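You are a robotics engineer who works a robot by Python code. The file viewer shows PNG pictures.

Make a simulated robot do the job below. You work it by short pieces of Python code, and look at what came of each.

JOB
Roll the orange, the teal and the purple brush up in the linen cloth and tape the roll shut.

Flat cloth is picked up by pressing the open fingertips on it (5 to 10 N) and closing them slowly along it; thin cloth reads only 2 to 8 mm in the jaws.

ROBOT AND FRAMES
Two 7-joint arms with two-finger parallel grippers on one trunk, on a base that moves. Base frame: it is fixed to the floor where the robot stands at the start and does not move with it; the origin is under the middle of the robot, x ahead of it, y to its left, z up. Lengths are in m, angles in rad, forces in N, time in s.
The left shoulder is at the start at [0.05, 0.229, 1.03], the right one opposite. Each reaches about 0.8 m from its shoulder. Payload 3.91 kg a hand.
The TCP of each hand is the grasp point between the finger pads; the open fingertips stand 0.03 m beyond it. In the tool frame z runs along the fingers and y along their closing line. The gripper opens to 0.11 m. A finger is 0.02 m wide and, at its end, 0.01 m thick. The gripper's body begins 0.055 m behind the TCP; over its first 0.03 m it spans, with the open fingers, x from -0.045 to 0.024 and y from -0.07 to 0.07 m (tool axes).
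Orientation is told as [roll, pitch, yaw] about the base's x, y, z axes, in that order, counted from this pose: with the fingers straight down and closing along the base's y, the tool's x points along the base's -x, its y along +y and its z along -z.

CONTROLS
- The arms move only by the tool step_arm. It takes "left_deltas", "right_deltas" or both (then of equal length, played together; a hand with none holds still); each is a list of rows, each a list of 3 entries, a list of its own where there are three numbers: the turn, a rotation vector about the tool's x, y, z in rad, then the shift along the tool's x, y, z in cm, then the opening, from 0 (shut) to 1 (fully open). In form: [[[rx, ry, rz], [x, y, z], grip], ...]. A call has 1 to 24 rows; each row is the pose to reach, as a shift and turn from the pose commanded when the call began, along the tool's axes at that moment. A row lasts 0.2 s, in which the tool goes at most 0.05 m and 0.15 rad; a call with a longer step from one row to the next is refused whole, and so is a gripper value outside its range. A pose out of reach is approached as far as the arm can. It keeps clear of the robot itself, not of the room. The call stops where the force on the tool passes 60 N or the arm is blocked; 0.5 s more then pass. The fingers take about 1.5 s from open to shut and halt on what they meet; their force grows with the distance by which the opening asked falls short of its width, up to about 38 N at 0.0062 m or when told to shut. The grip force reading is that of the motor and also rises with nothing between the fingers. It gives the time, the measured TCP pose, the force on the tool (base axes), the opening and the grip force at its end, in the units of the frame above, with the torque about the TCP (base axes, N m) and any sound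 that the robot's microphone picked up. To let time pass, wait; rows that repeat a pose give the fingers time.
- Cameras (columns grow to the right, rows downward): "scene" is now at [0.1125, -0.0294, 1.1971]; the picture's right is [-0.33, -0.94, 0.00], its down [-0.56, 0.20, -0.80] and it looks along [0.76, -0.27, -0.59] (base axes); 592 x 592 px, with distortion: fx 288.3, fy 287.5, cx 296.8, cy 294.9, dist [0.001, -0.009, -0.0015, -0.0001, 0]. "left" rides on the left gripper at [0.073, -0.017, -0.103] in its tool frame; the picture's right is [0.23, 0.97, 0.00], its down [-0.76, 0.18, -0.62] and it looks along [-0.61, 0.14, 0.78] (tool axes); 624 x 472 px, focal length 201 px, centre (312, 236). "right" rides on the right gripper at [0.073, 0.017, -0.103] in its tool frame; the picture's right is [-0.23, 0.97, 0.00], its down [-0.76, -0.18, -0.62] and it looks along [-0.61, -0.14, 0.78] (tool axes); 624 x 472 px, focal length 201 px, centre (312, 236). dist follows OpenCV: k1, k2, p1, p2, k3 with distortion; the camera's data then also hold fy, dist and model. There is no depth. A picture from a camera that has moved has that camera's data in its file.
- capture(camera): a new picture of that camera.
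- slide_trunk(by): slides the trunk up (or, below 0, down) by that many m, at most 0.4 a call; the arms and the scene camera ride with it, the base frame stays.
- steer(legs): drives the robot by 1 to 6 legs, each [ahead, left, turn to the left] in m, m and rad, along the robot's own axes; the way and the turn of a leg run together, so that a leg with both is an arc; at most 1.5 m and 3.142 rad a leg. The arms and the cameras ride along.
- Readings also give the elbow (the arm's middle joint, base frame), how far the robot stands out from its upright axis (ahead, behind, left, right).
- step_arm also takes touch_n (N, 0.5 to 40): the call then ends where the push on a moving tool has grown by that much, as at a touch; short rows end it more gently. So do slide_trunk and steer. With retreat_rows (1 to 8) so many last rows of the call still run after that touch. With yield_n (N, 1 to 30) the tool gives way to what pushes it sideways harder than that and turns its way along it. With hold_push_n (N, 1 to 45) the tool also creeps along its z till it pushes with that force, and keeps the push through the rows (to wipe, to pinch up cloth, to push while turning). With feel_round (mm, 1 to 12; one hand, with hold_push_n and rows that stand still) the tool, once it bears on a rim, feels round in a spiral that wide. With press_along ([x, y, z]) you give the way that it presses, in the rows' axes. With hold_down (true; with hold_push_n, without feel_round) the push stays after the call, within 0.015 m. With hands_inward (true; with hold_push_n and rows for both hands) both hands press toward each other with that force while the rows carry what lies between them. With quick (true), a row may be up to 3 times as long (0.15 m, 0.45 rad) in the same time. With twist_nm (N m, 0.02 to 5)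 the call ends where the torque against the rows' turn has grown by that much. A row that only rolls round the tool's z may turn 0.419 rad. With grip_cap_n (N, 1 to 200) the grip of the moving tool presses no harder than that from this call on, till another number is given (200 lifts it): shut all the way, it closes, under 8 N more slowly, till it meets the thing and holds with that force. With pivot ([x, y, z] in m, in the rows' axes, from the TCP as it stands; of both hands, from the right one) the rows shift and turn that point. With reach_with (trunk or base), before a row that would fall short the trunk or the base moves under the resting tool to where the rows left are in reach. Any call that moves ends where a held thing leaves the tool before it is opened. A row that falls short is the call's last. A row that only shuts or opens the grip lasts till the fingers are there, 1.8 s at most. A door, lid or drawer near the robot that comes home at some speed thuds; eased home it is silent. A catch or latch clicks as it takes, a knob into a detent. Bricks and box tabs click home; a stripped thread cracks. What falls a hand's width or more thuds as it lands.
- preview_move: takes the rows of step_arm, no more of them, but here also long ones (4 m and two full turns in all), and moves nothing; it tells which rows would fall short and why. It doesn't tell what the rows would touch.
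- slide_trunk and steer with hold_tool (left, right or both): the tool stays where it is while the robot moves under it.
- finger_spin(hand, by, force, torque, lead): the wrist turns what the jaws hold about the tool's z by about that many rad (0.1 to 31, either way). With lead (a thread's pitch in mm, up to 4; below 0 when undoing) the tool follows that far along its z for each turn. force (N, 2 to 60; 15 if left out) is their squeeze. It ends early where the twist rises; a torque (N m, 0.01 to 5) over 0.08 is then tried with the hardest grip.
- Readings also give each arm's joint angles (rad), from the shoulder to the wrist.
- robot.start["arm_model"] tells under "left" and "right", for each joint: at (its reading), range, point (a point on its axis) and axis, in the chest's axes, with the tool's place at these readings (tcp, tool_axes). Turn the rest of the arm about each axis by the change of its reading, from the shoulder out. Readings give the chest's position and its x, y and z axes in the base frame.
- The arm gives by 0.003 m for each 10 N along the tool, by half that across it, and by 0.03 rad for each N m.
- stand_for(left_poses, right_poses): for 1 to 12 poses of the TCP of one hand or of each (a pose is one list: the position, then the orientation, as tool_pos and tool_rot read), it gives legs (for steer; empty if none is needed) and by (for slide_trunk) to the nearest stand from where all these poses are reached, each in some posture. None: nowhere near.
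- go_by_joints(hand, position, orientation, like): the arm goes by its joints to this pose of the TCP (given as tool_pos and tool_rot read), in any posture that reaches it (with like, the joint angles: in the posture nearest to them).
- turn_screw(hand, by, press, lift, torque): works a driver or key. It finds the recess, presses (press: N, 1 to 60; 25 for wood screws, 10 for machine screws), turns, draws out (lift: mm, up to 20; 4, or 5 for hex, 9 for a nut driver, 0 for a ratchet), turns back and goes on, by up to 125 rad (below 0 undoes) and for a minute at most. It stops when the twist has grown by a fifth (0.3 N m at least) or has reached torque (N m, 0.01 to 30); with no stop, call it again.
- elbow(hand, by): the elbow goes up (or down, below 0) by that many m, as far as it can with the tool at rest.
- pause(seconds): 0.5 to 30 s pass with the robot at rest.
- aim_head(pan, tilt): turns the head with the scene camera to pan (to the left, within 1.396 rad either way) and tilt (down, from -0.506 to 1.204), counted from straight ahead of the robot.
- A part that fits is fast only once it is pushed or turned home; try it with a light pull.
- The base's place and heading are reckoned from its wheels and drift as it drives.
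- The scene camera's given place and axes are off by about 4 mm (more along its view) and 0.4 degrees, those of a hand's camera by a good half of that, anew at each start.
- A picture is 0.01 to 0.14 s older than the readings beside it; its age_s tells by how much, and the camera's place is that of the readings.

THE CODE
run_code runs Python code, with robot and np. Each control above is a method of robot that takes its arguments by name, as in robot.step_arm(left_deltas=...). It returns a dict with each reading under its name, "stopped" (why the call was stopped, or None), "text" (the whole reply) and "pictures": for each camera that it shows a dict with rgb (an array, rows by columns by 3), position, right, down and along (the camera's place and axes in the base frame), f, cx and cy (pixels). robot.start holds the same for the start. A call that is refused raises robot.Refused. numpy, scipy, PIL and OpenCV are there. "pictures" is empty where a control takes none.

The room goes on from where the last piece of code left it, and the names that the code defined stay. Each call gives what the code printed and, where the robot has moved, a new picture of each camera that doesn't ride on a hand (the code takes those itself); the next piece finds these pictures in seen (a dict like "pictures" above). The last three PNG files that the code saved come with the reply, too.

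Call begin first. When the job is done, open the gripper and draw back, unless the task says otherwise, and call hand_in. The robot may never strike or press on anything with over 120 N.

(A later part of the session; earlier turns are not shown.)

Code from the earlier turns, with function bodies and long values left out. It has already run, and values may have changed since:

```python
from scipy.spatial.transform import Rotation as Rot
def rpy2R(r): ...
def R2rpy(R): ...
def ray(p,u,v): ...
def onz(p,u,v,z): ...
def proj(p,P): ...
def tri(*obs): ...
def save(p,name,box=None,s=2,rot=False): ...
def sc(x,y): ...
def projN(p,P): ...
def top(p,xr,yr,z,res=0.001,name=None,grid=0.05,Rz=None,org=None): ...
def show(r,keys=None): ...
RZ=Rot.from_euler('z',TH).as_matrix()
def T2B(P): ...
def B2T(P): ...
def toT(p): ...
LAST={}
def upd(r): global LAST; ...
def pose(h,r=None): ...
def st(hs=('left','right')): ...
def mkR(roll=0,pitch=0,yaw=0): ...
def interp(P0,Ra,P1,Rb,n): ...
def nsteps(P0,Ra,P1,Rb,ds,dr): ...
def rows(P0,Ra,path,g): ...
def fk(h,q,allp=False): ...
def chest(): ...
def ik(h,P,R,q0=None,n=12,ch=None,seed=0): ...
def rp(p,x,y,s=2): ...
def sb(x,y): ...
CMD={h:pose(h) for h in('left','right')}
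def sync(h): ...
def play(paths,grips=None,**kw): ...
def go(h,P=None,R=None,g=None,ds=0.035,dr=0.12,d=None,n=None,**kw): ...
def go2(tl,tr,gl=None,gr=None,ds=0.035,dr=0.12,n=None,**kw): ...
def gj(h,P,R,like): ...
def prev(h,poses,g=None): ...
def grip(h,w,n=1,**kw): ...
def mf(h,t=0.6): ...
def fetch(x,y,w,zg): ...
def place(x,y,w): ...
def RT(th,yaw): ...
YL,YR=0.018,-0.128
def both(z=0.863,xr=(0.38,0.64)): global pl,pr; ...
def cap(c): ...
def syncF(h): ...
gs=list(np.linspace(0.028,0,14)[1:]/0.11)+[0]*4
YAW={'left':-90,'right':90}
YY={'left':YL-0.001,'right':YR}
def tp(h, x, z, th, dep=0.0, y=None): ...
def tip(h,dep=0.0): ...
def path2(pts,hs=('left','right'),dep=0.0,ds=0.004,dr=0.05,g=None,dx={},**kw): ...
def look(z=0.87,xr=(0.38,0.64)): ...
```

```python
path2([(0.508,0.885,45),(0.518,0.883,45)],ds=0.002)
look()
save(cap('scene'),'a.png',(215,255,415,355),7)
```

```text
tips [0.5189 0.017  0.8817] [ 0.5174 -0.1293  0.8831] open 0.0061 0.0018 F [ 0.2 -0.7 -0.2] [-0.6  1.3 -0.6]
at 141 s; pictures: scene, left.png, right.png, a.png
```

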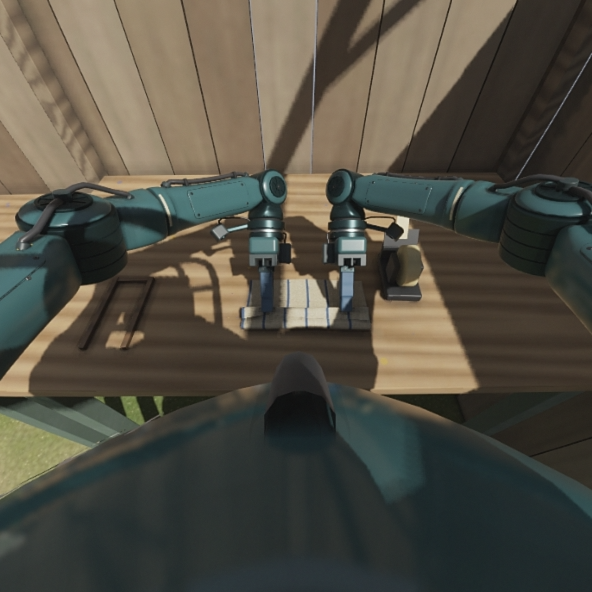

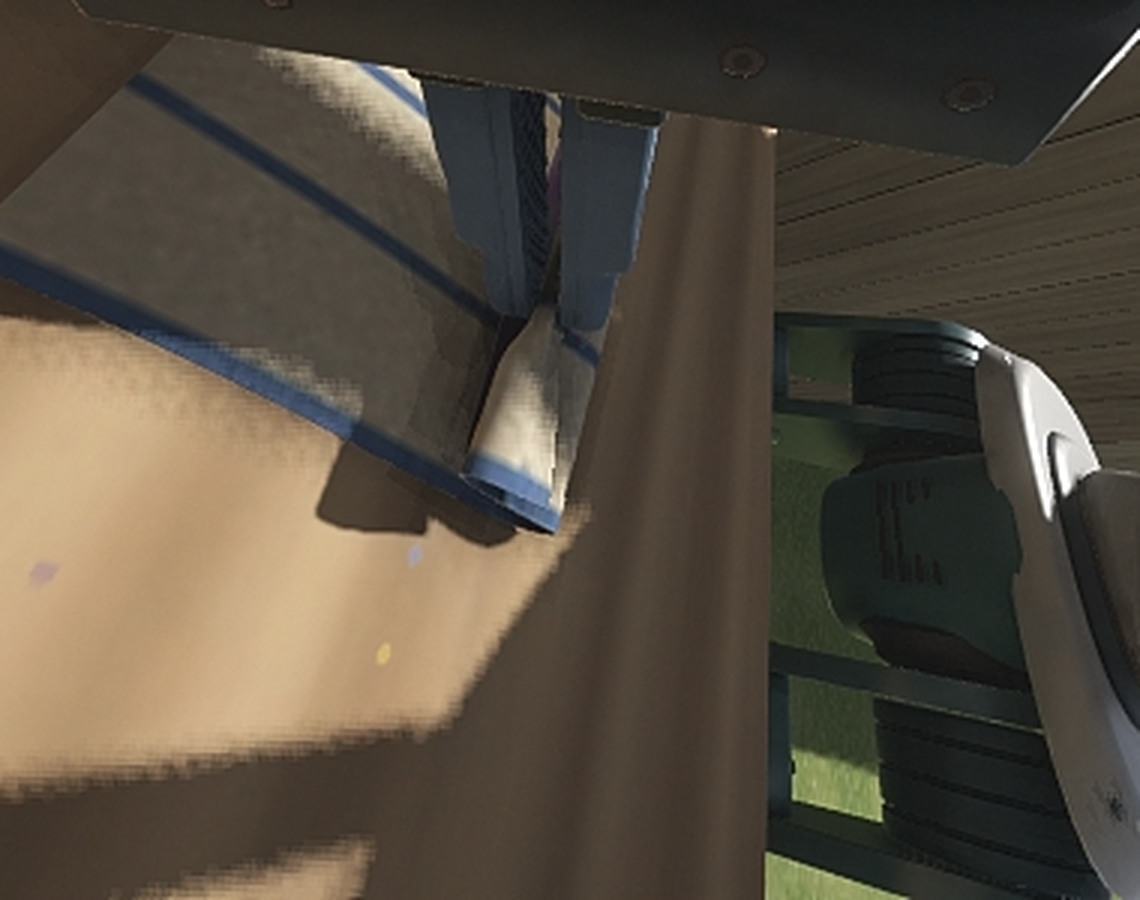

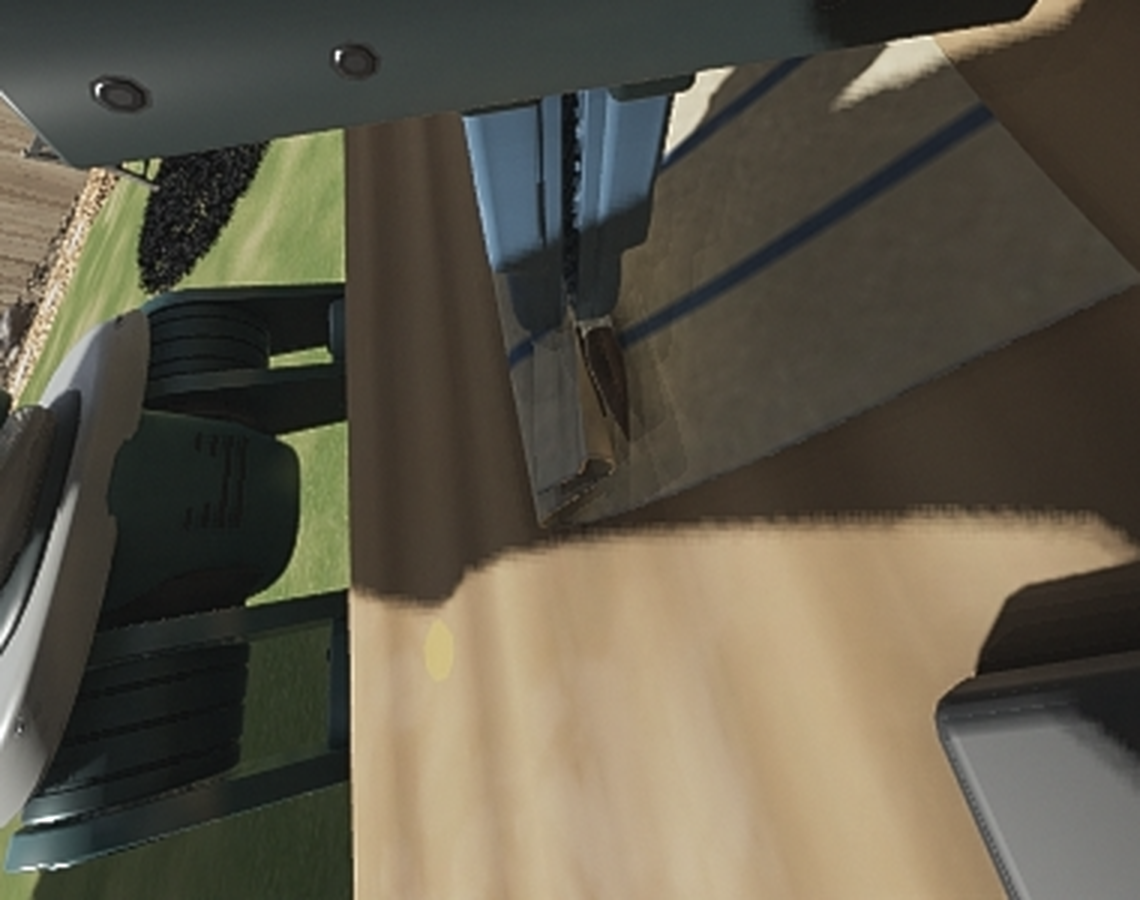

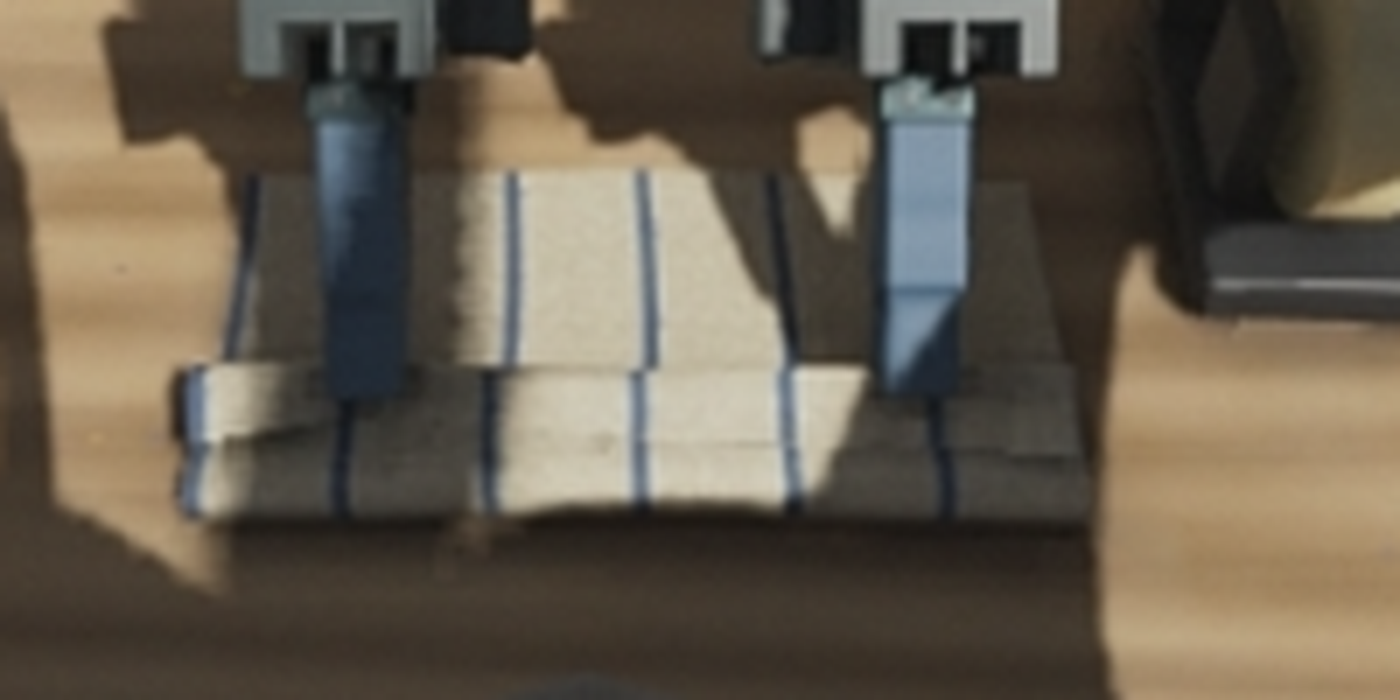

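```python
grip('left',0.02,n=4)
path2([(0.532,0.9,45),(0.54,0.925,30)],hs=('left',),ds=0.006)
go('left',*tp('left',0.51,0.925,0,y=0.04),g=0.045/0.11)
look()
save(cap('scene'),'a.png',(215,255,415,355),7)
```

```text
tips [0.5118 0.0391 0.9255] [ 0.5172 -0.129   0.8826] open 0.0455 0.0018 F [0.  0.  0.1] [-0.7  0.4  0. ]
at 146 s; pictures: scene, left.png, right.png, a.png
```

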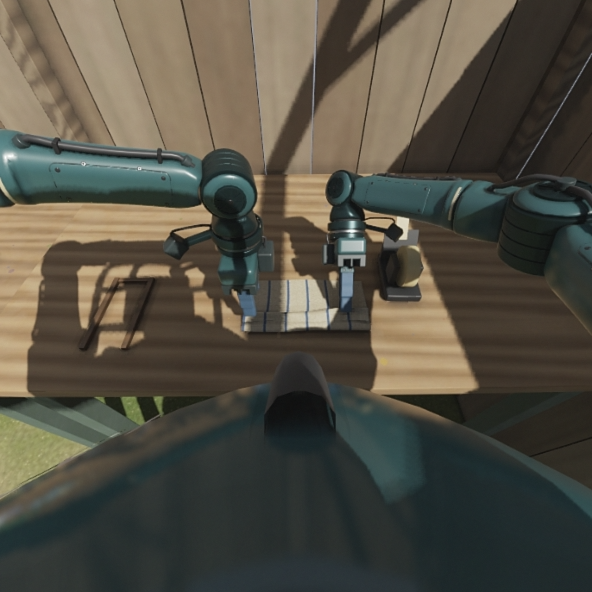

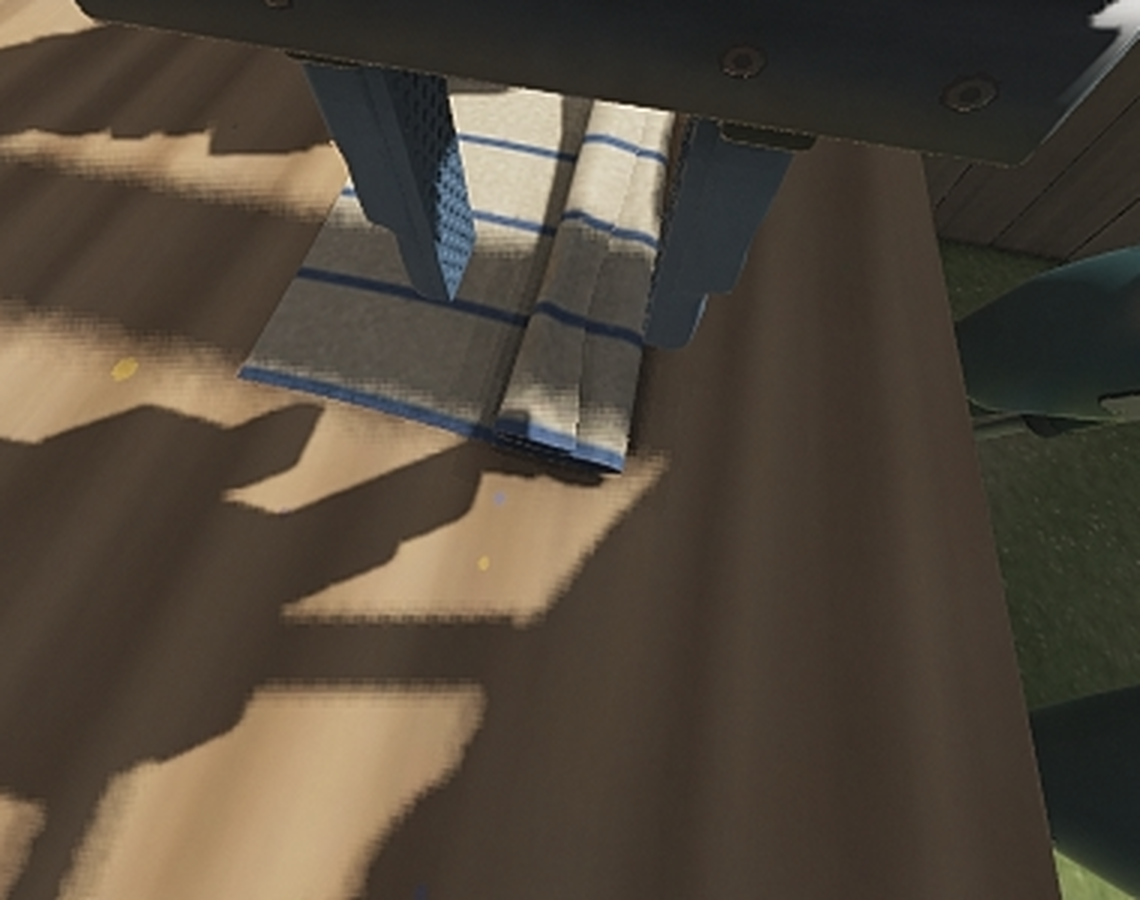

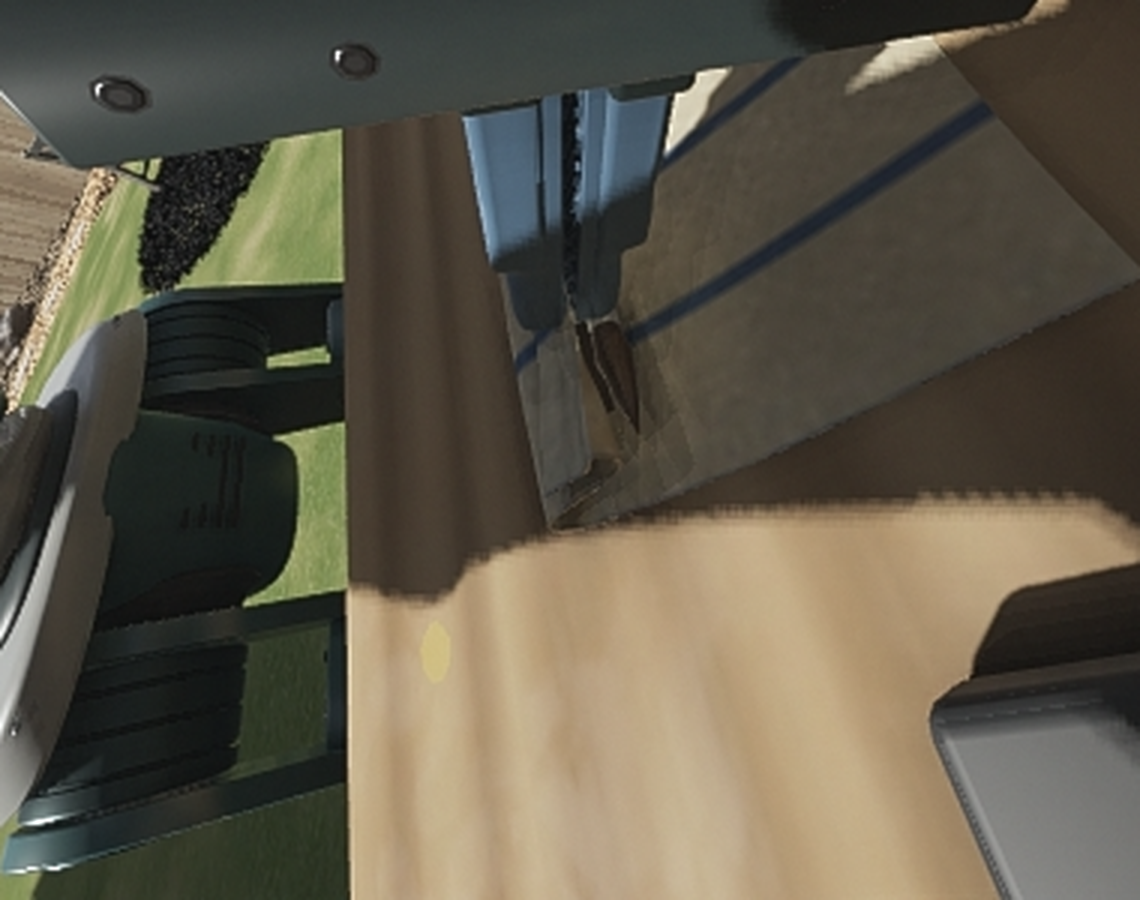

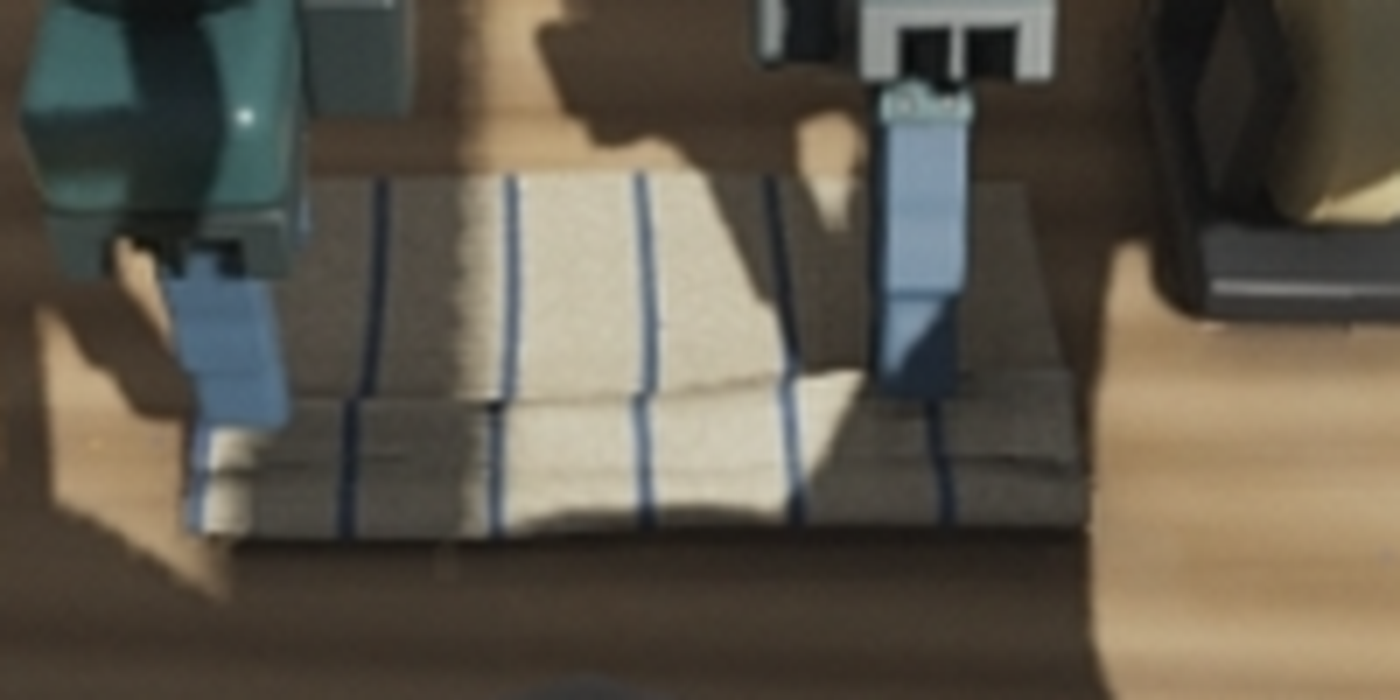

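```python
grip('right',0.02,n=4)
path2([(0.526,0.9,42),(0.53,0.925,25)],hs=('right',),ds=0.006)
go('right',*tp('right',0.51,0.925,0,y=-0.14),g=0.045/0.11)
look(z=0.873,xr=(0.44,0.64))
```

```text
tips [0.5117 0.0404 0.9255] [ 0.5107 -0.1436  0.9231] open 0.0455 0.0447 F [-0.4  0.4  0.3] [-0.3 -0.1 -0.1]
at 151 s; pictures: scene, a.png, left.png, right.png
```

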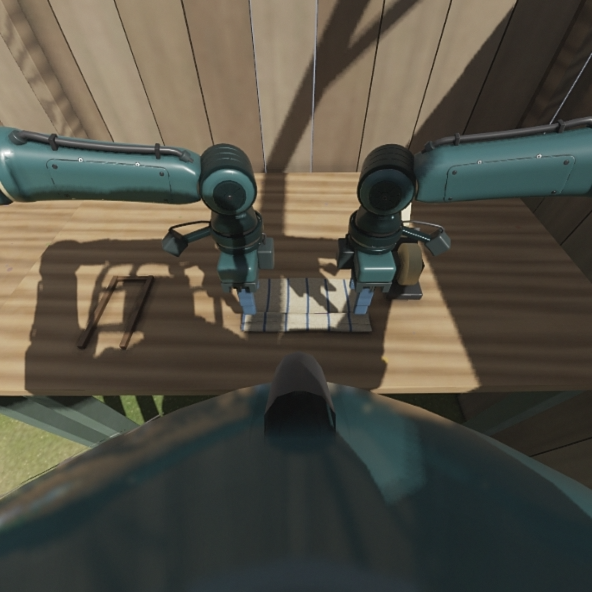

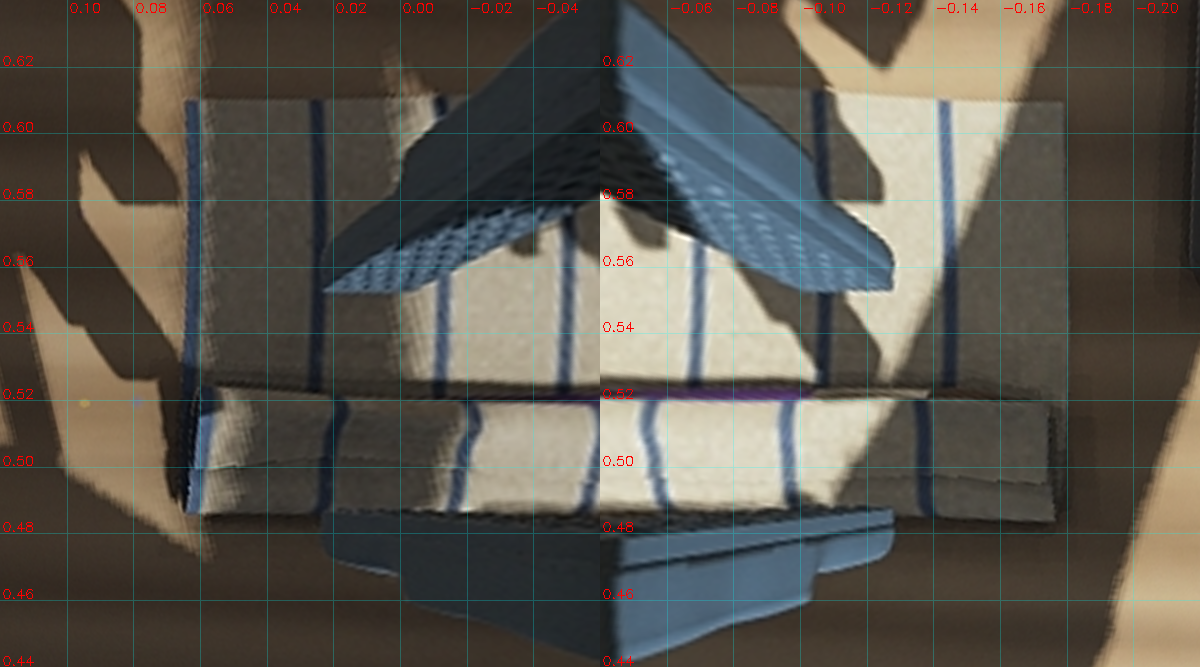

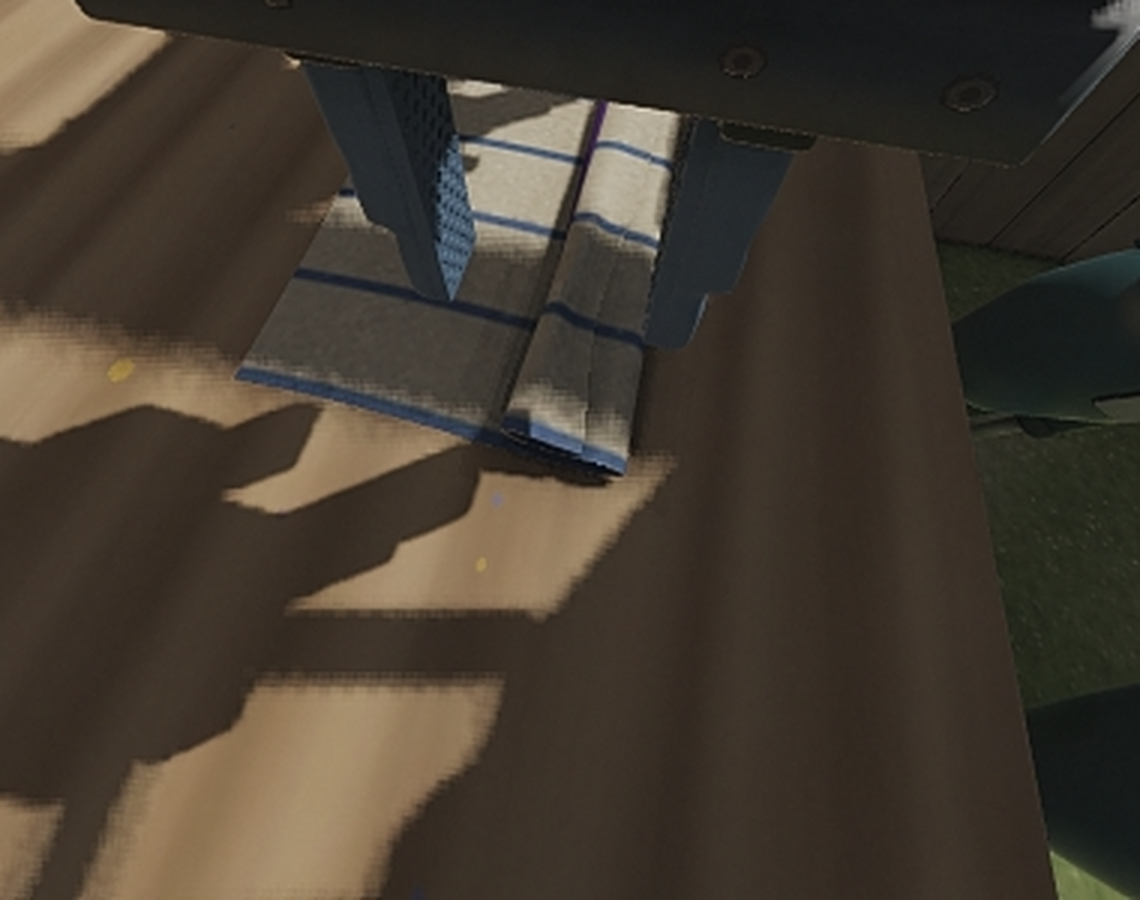

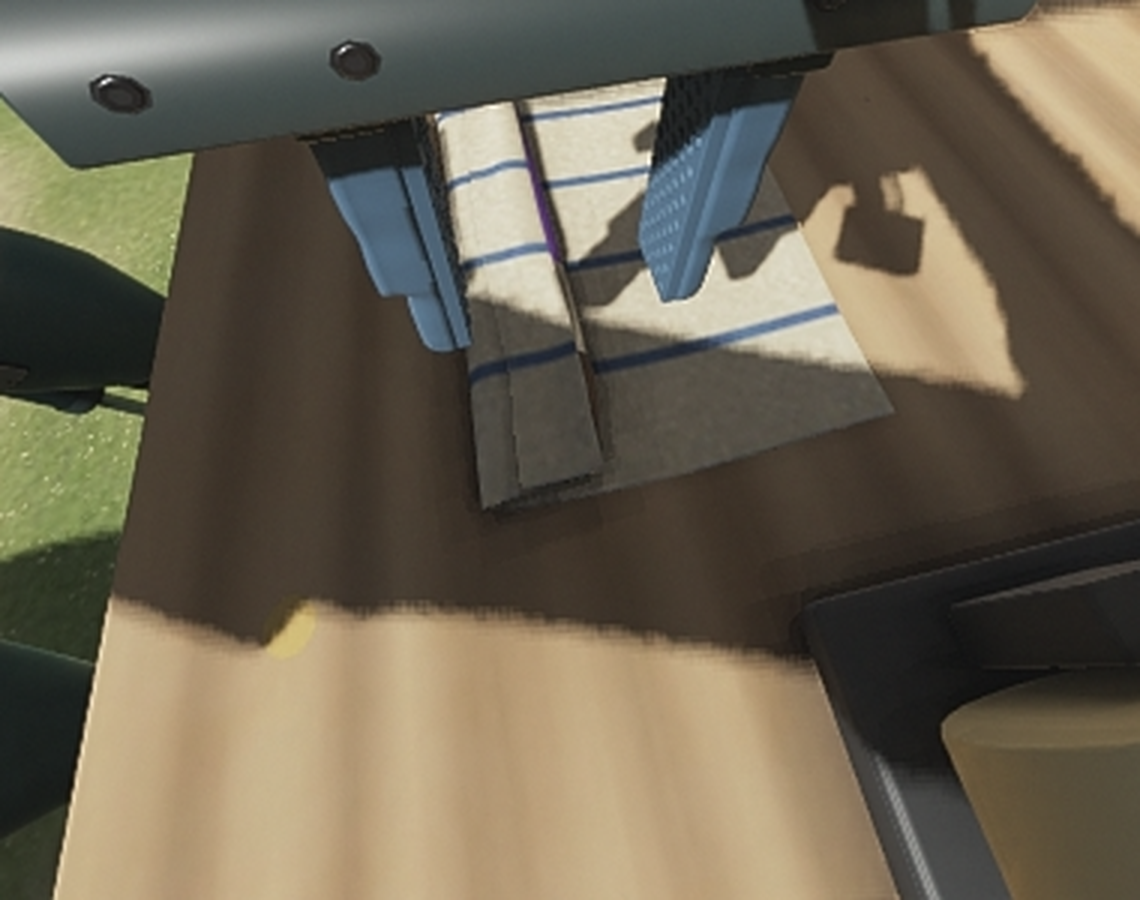

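```python
YY={'left':0.010,'right':-0.120}
go2(tp('left',0.493,0.90,0),tp('right',0.493,0.90,0),gl=0,gr=0,n=8)
path2([(0.493,0.879,0)],ds=0.006)
r=play({h:[CMD[h]]*7 for h in CMD},hold_push_n=2.5)
for h in CMD: syncF(h)
print(tip('left'),tip('right'));st()
def stroke(d,F=2.5,ds=0.002,hs=('left','right'),dd={}):
    n=int(np.ceil(abs(d)/ds))
    for i in range(0,n,24):
        m=min(24,n-i)
        P={h:[(CMD[h][0]+[(d+dd.get(h,0))*k/n,0,0],CMD[h][1]) for k in range(1,m+1)] for h in hs}
        r=play(P,hold_push_n=F)
        for h in hs: syncF(h)
stroke(0.024)
look(z=0.873,xr=(0.44,0.64))
```

```text
[0.4947 0.0095 0.8714] [ 0.4944 -0.1201  0.8708]
left pos [0.4948 0.0094 0.9014] rpy [-0.005  0.004 -1.572] F [-0.2  0.2  0.2] M [0.03 0.01 0.03] open 0.0 gf 15.8
right pos [ 0.4945 -0.12    0.9008] rpy [0.003 0.004 1.568] F [ 0.3 -0.3 -0.2] M [0.01 0.   0.01] open 0.0002 gf 29.0
  t 155.8 stopped None
tips [0.5186 0.0086 0.8704] [ 0.516  -0.1206  0.8714] open 0.0 0.0002 F [-1.2  0.5  1.6] [-0.8  0.3  2.7]
at 159 s; pictures: scene, a.png, left.png, right.png
```

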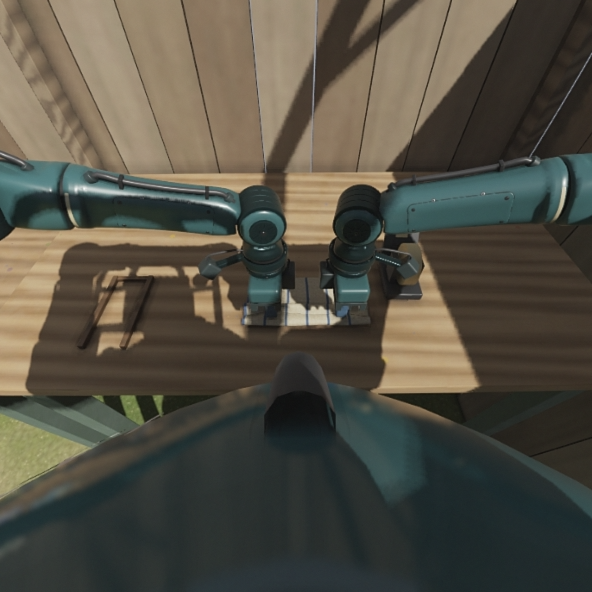

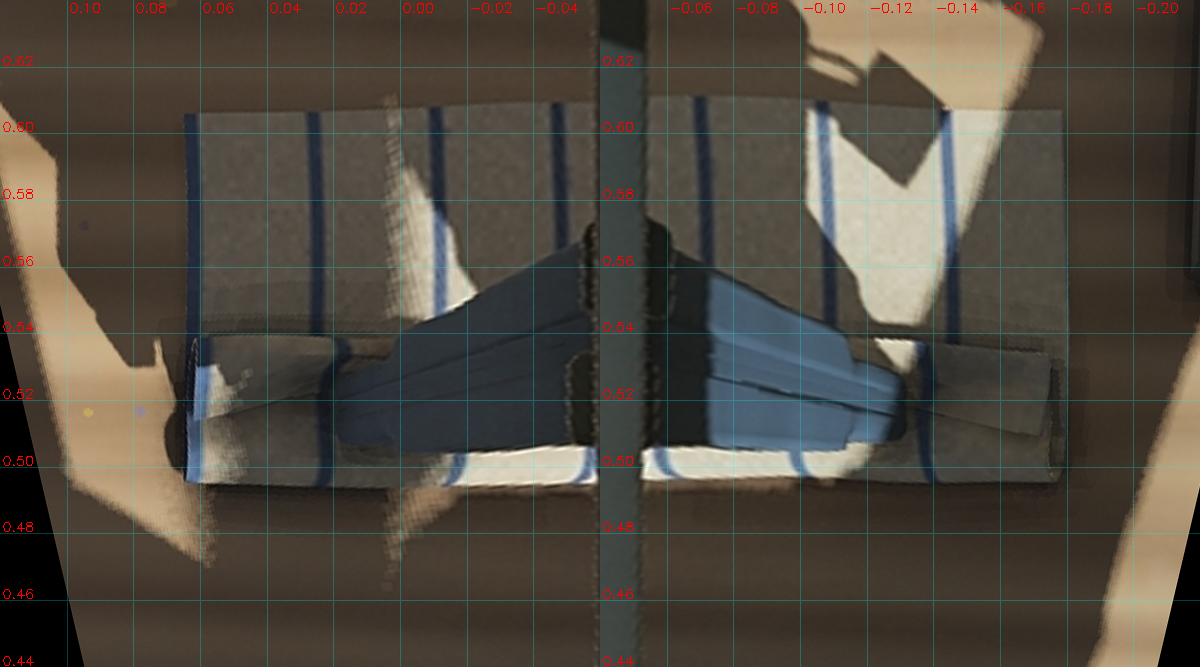

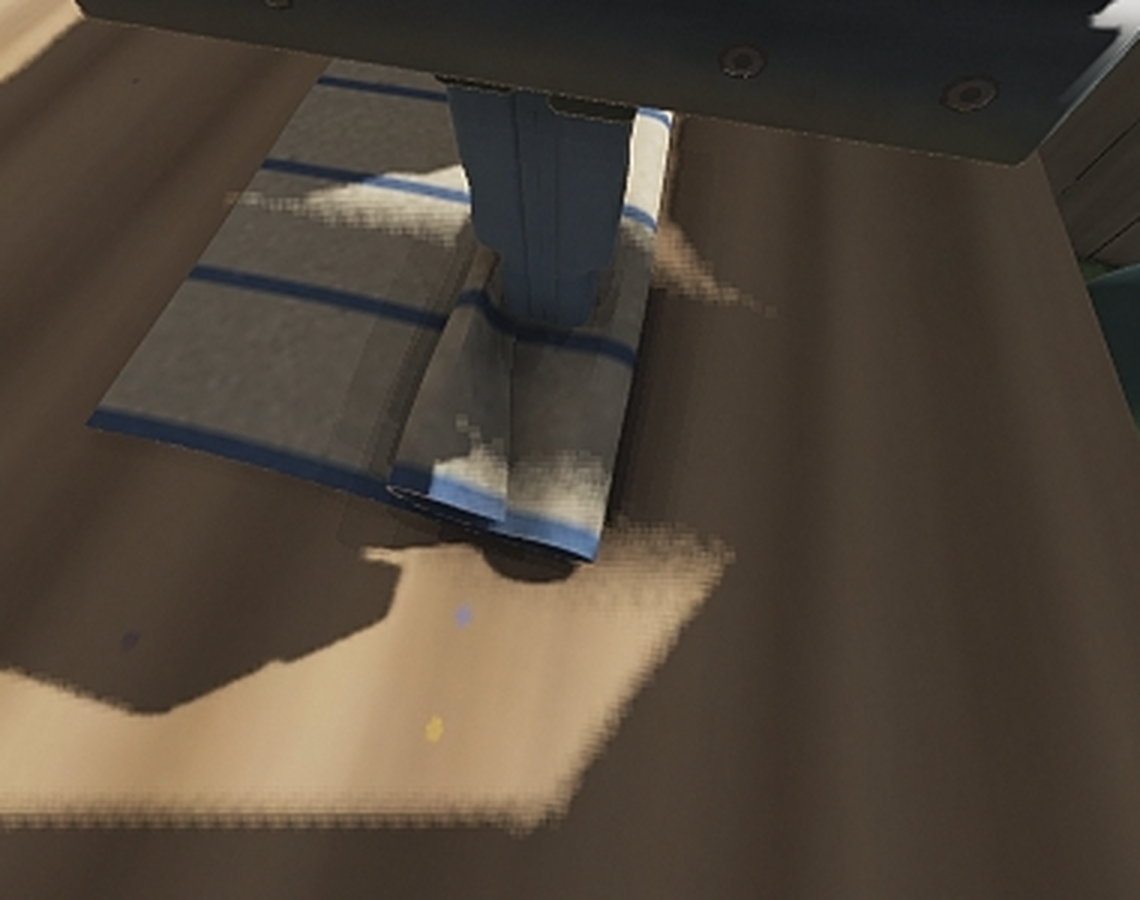

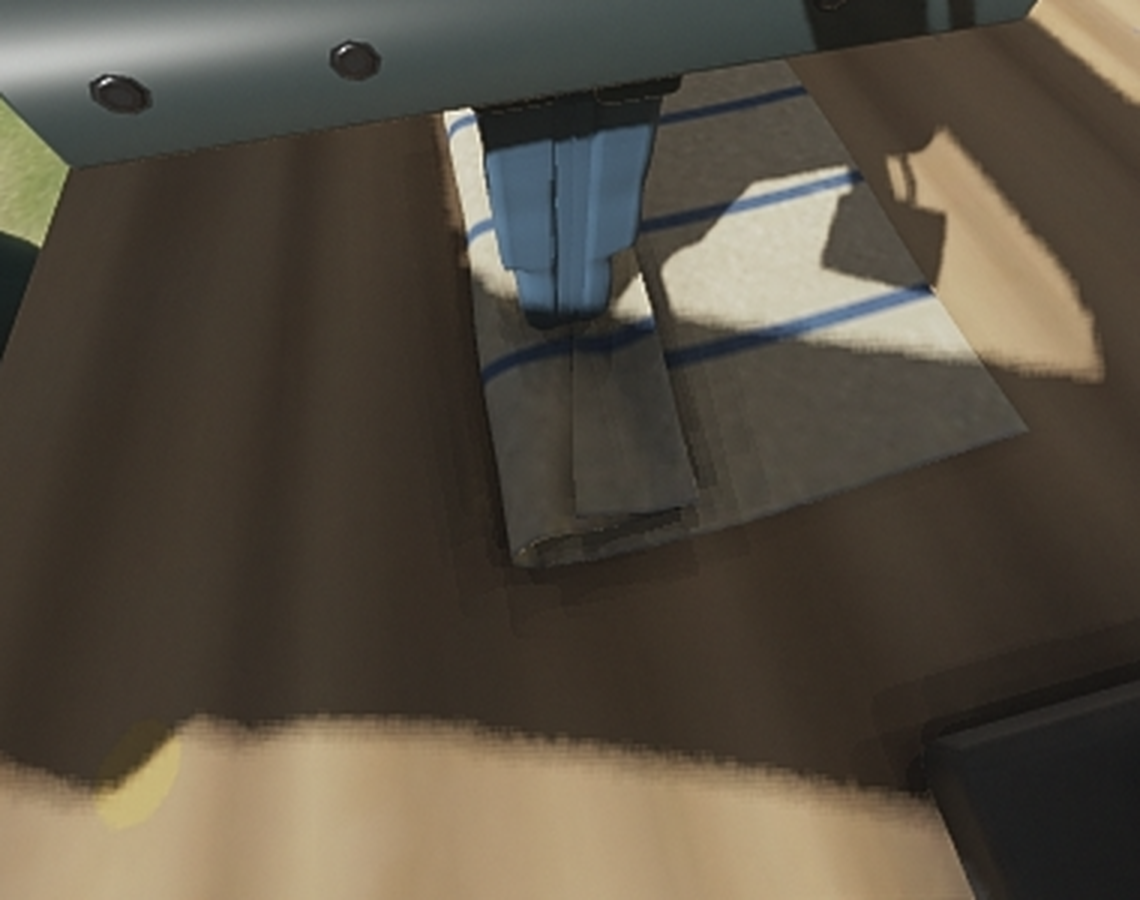

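```python
stroke(0.017,dd={'right':0.002})
look(z=0.873,xr=(0.44,0.64))
```

```text
tips [0.535  0.0092 0.8707] [ 0.5365 -0.1207  0.8715] open 0.0 0.0002 F [-1.3  0.4  2.4] [-1.3  0.2  2.4]
at 161 s; pictures: scene, a.png, left.png, right.png
```

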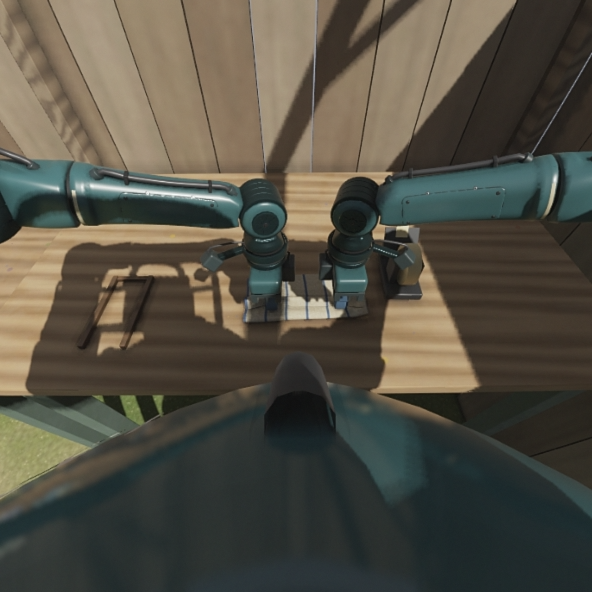

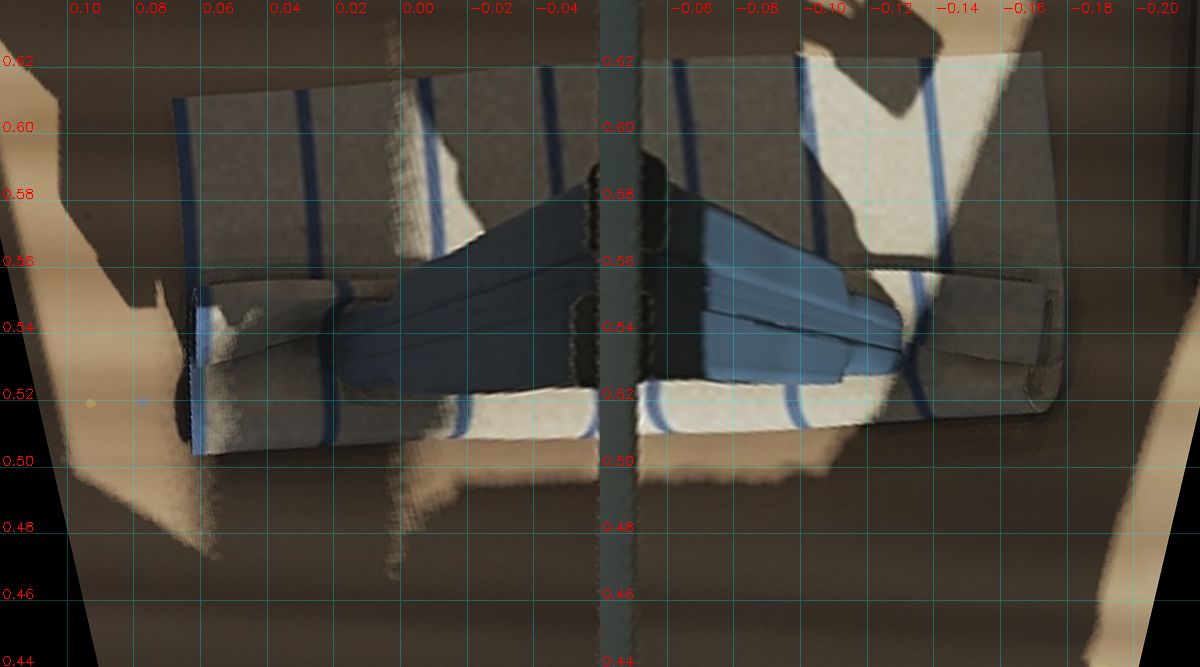

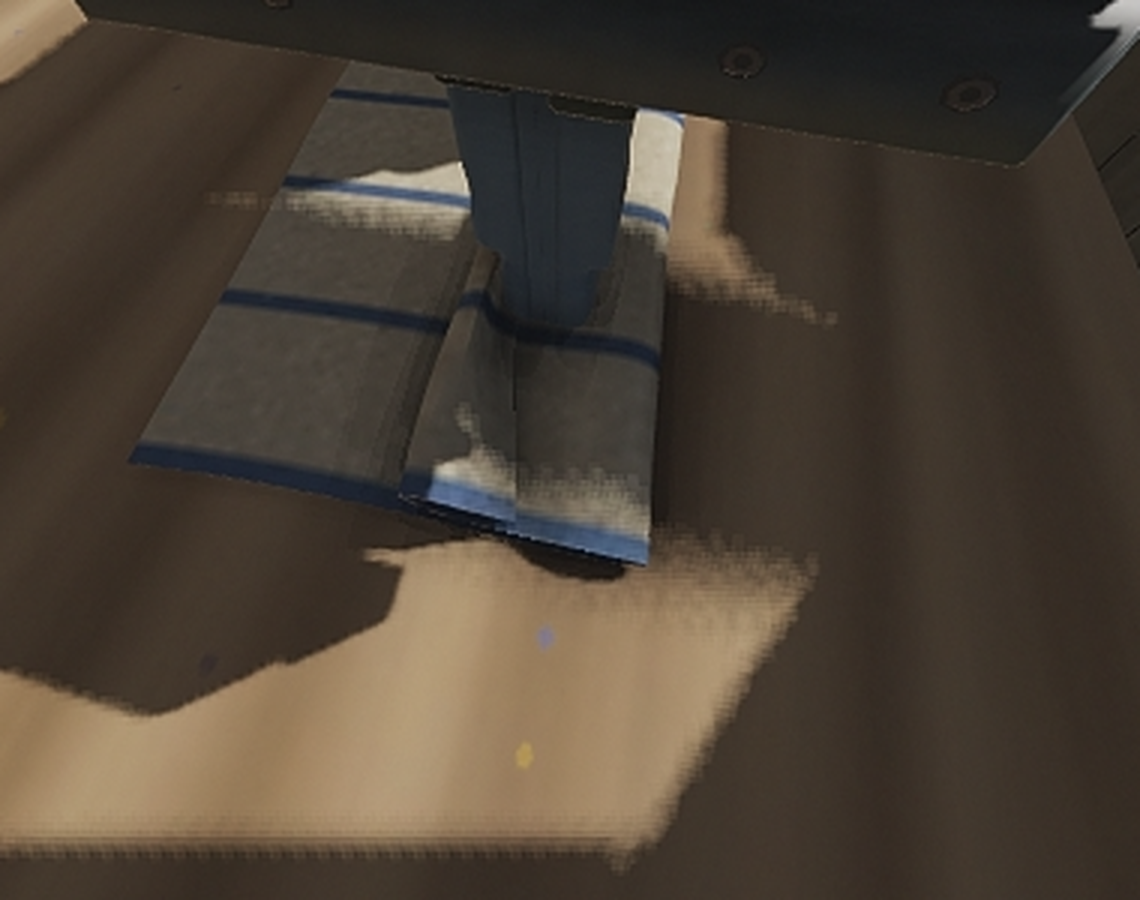

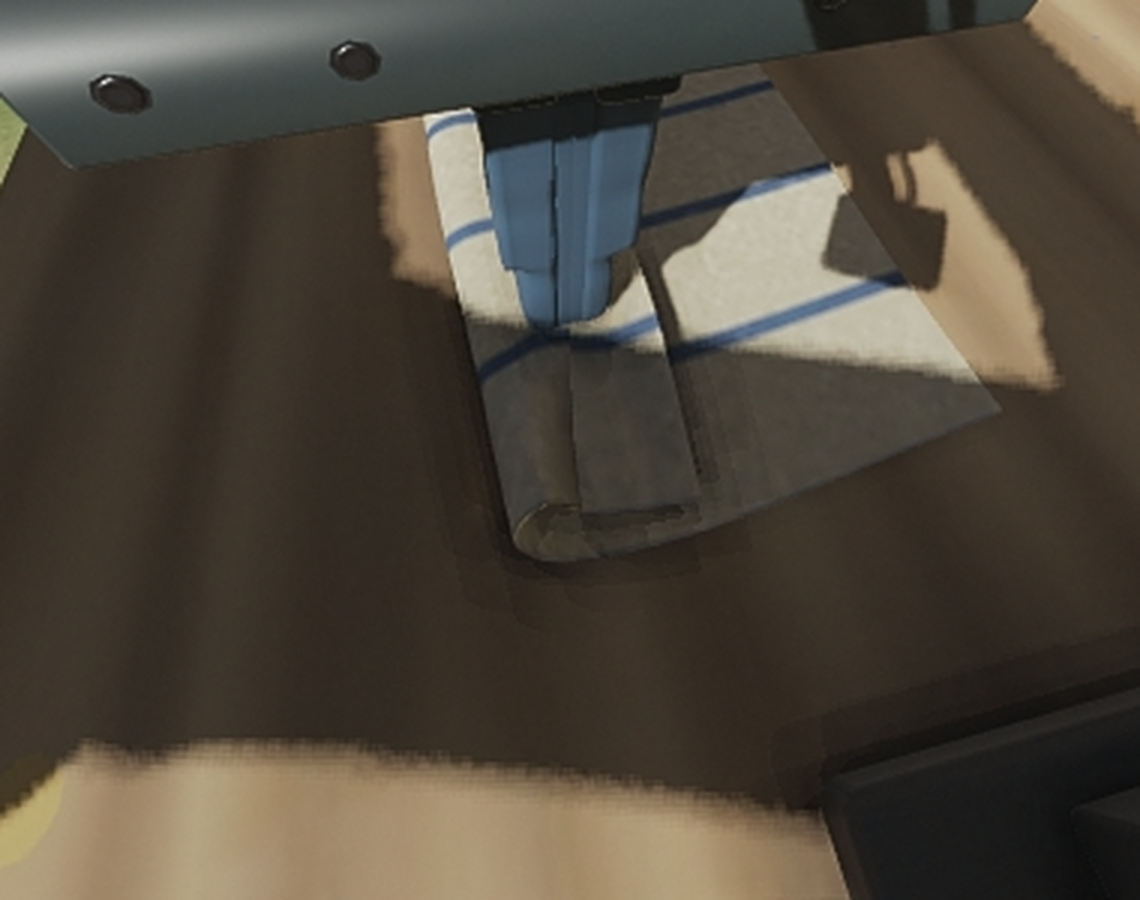

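```python
for h in CMD: syncF(h)
path2([(0.535,0.90,0)],ds=0.006)
def RV(h,lean):
    # hand leaning outward so that it looks along the roll
    s=1 if h=='left' else -1
    return Rot.from_euler('x',-s*np.radians(lean)).as_matrix()@RT(0,YAW[h])
print(RV('left',50)[:,2])
Rv=RV('left',55)
print(prev('left',[([0.52,0.13,0.93],Rv)]))
go2(([0.52,0.12,0.96],RV('left',25)),tp('right',0.52,0.93,0,y=-0.14),gl=1,gr=1)
go('left',[0.52,0.125,0.915],Rv);st()
pl=cap('left');pr=cap('right');save(pl,'left.png',(170,0,470,220),4,True);save(pr,'right.png',(170,0,470,220),4,True)
```

```text
[ 0.         -0.76604444 -0.64278761]
every row is in reach
left pos [0.5216 0.1262 0.9163] rpy [-0.005 -0.958 -1.566] F [-0.1  0.4 -0.9] M [ 0.    0.   -0.01] open 0.1098 gf 0.1
right pos [ 0.5195 -0.1402  0.9594] rpy [-0.003 -0.005  1.572] F [-0.1  0.3  0.5] M [0.   0.   0.01] open 0.1098 gf 0.1
  t 166.0 stopped None
at 166 s; pictures: scene, left.png, right.png
```

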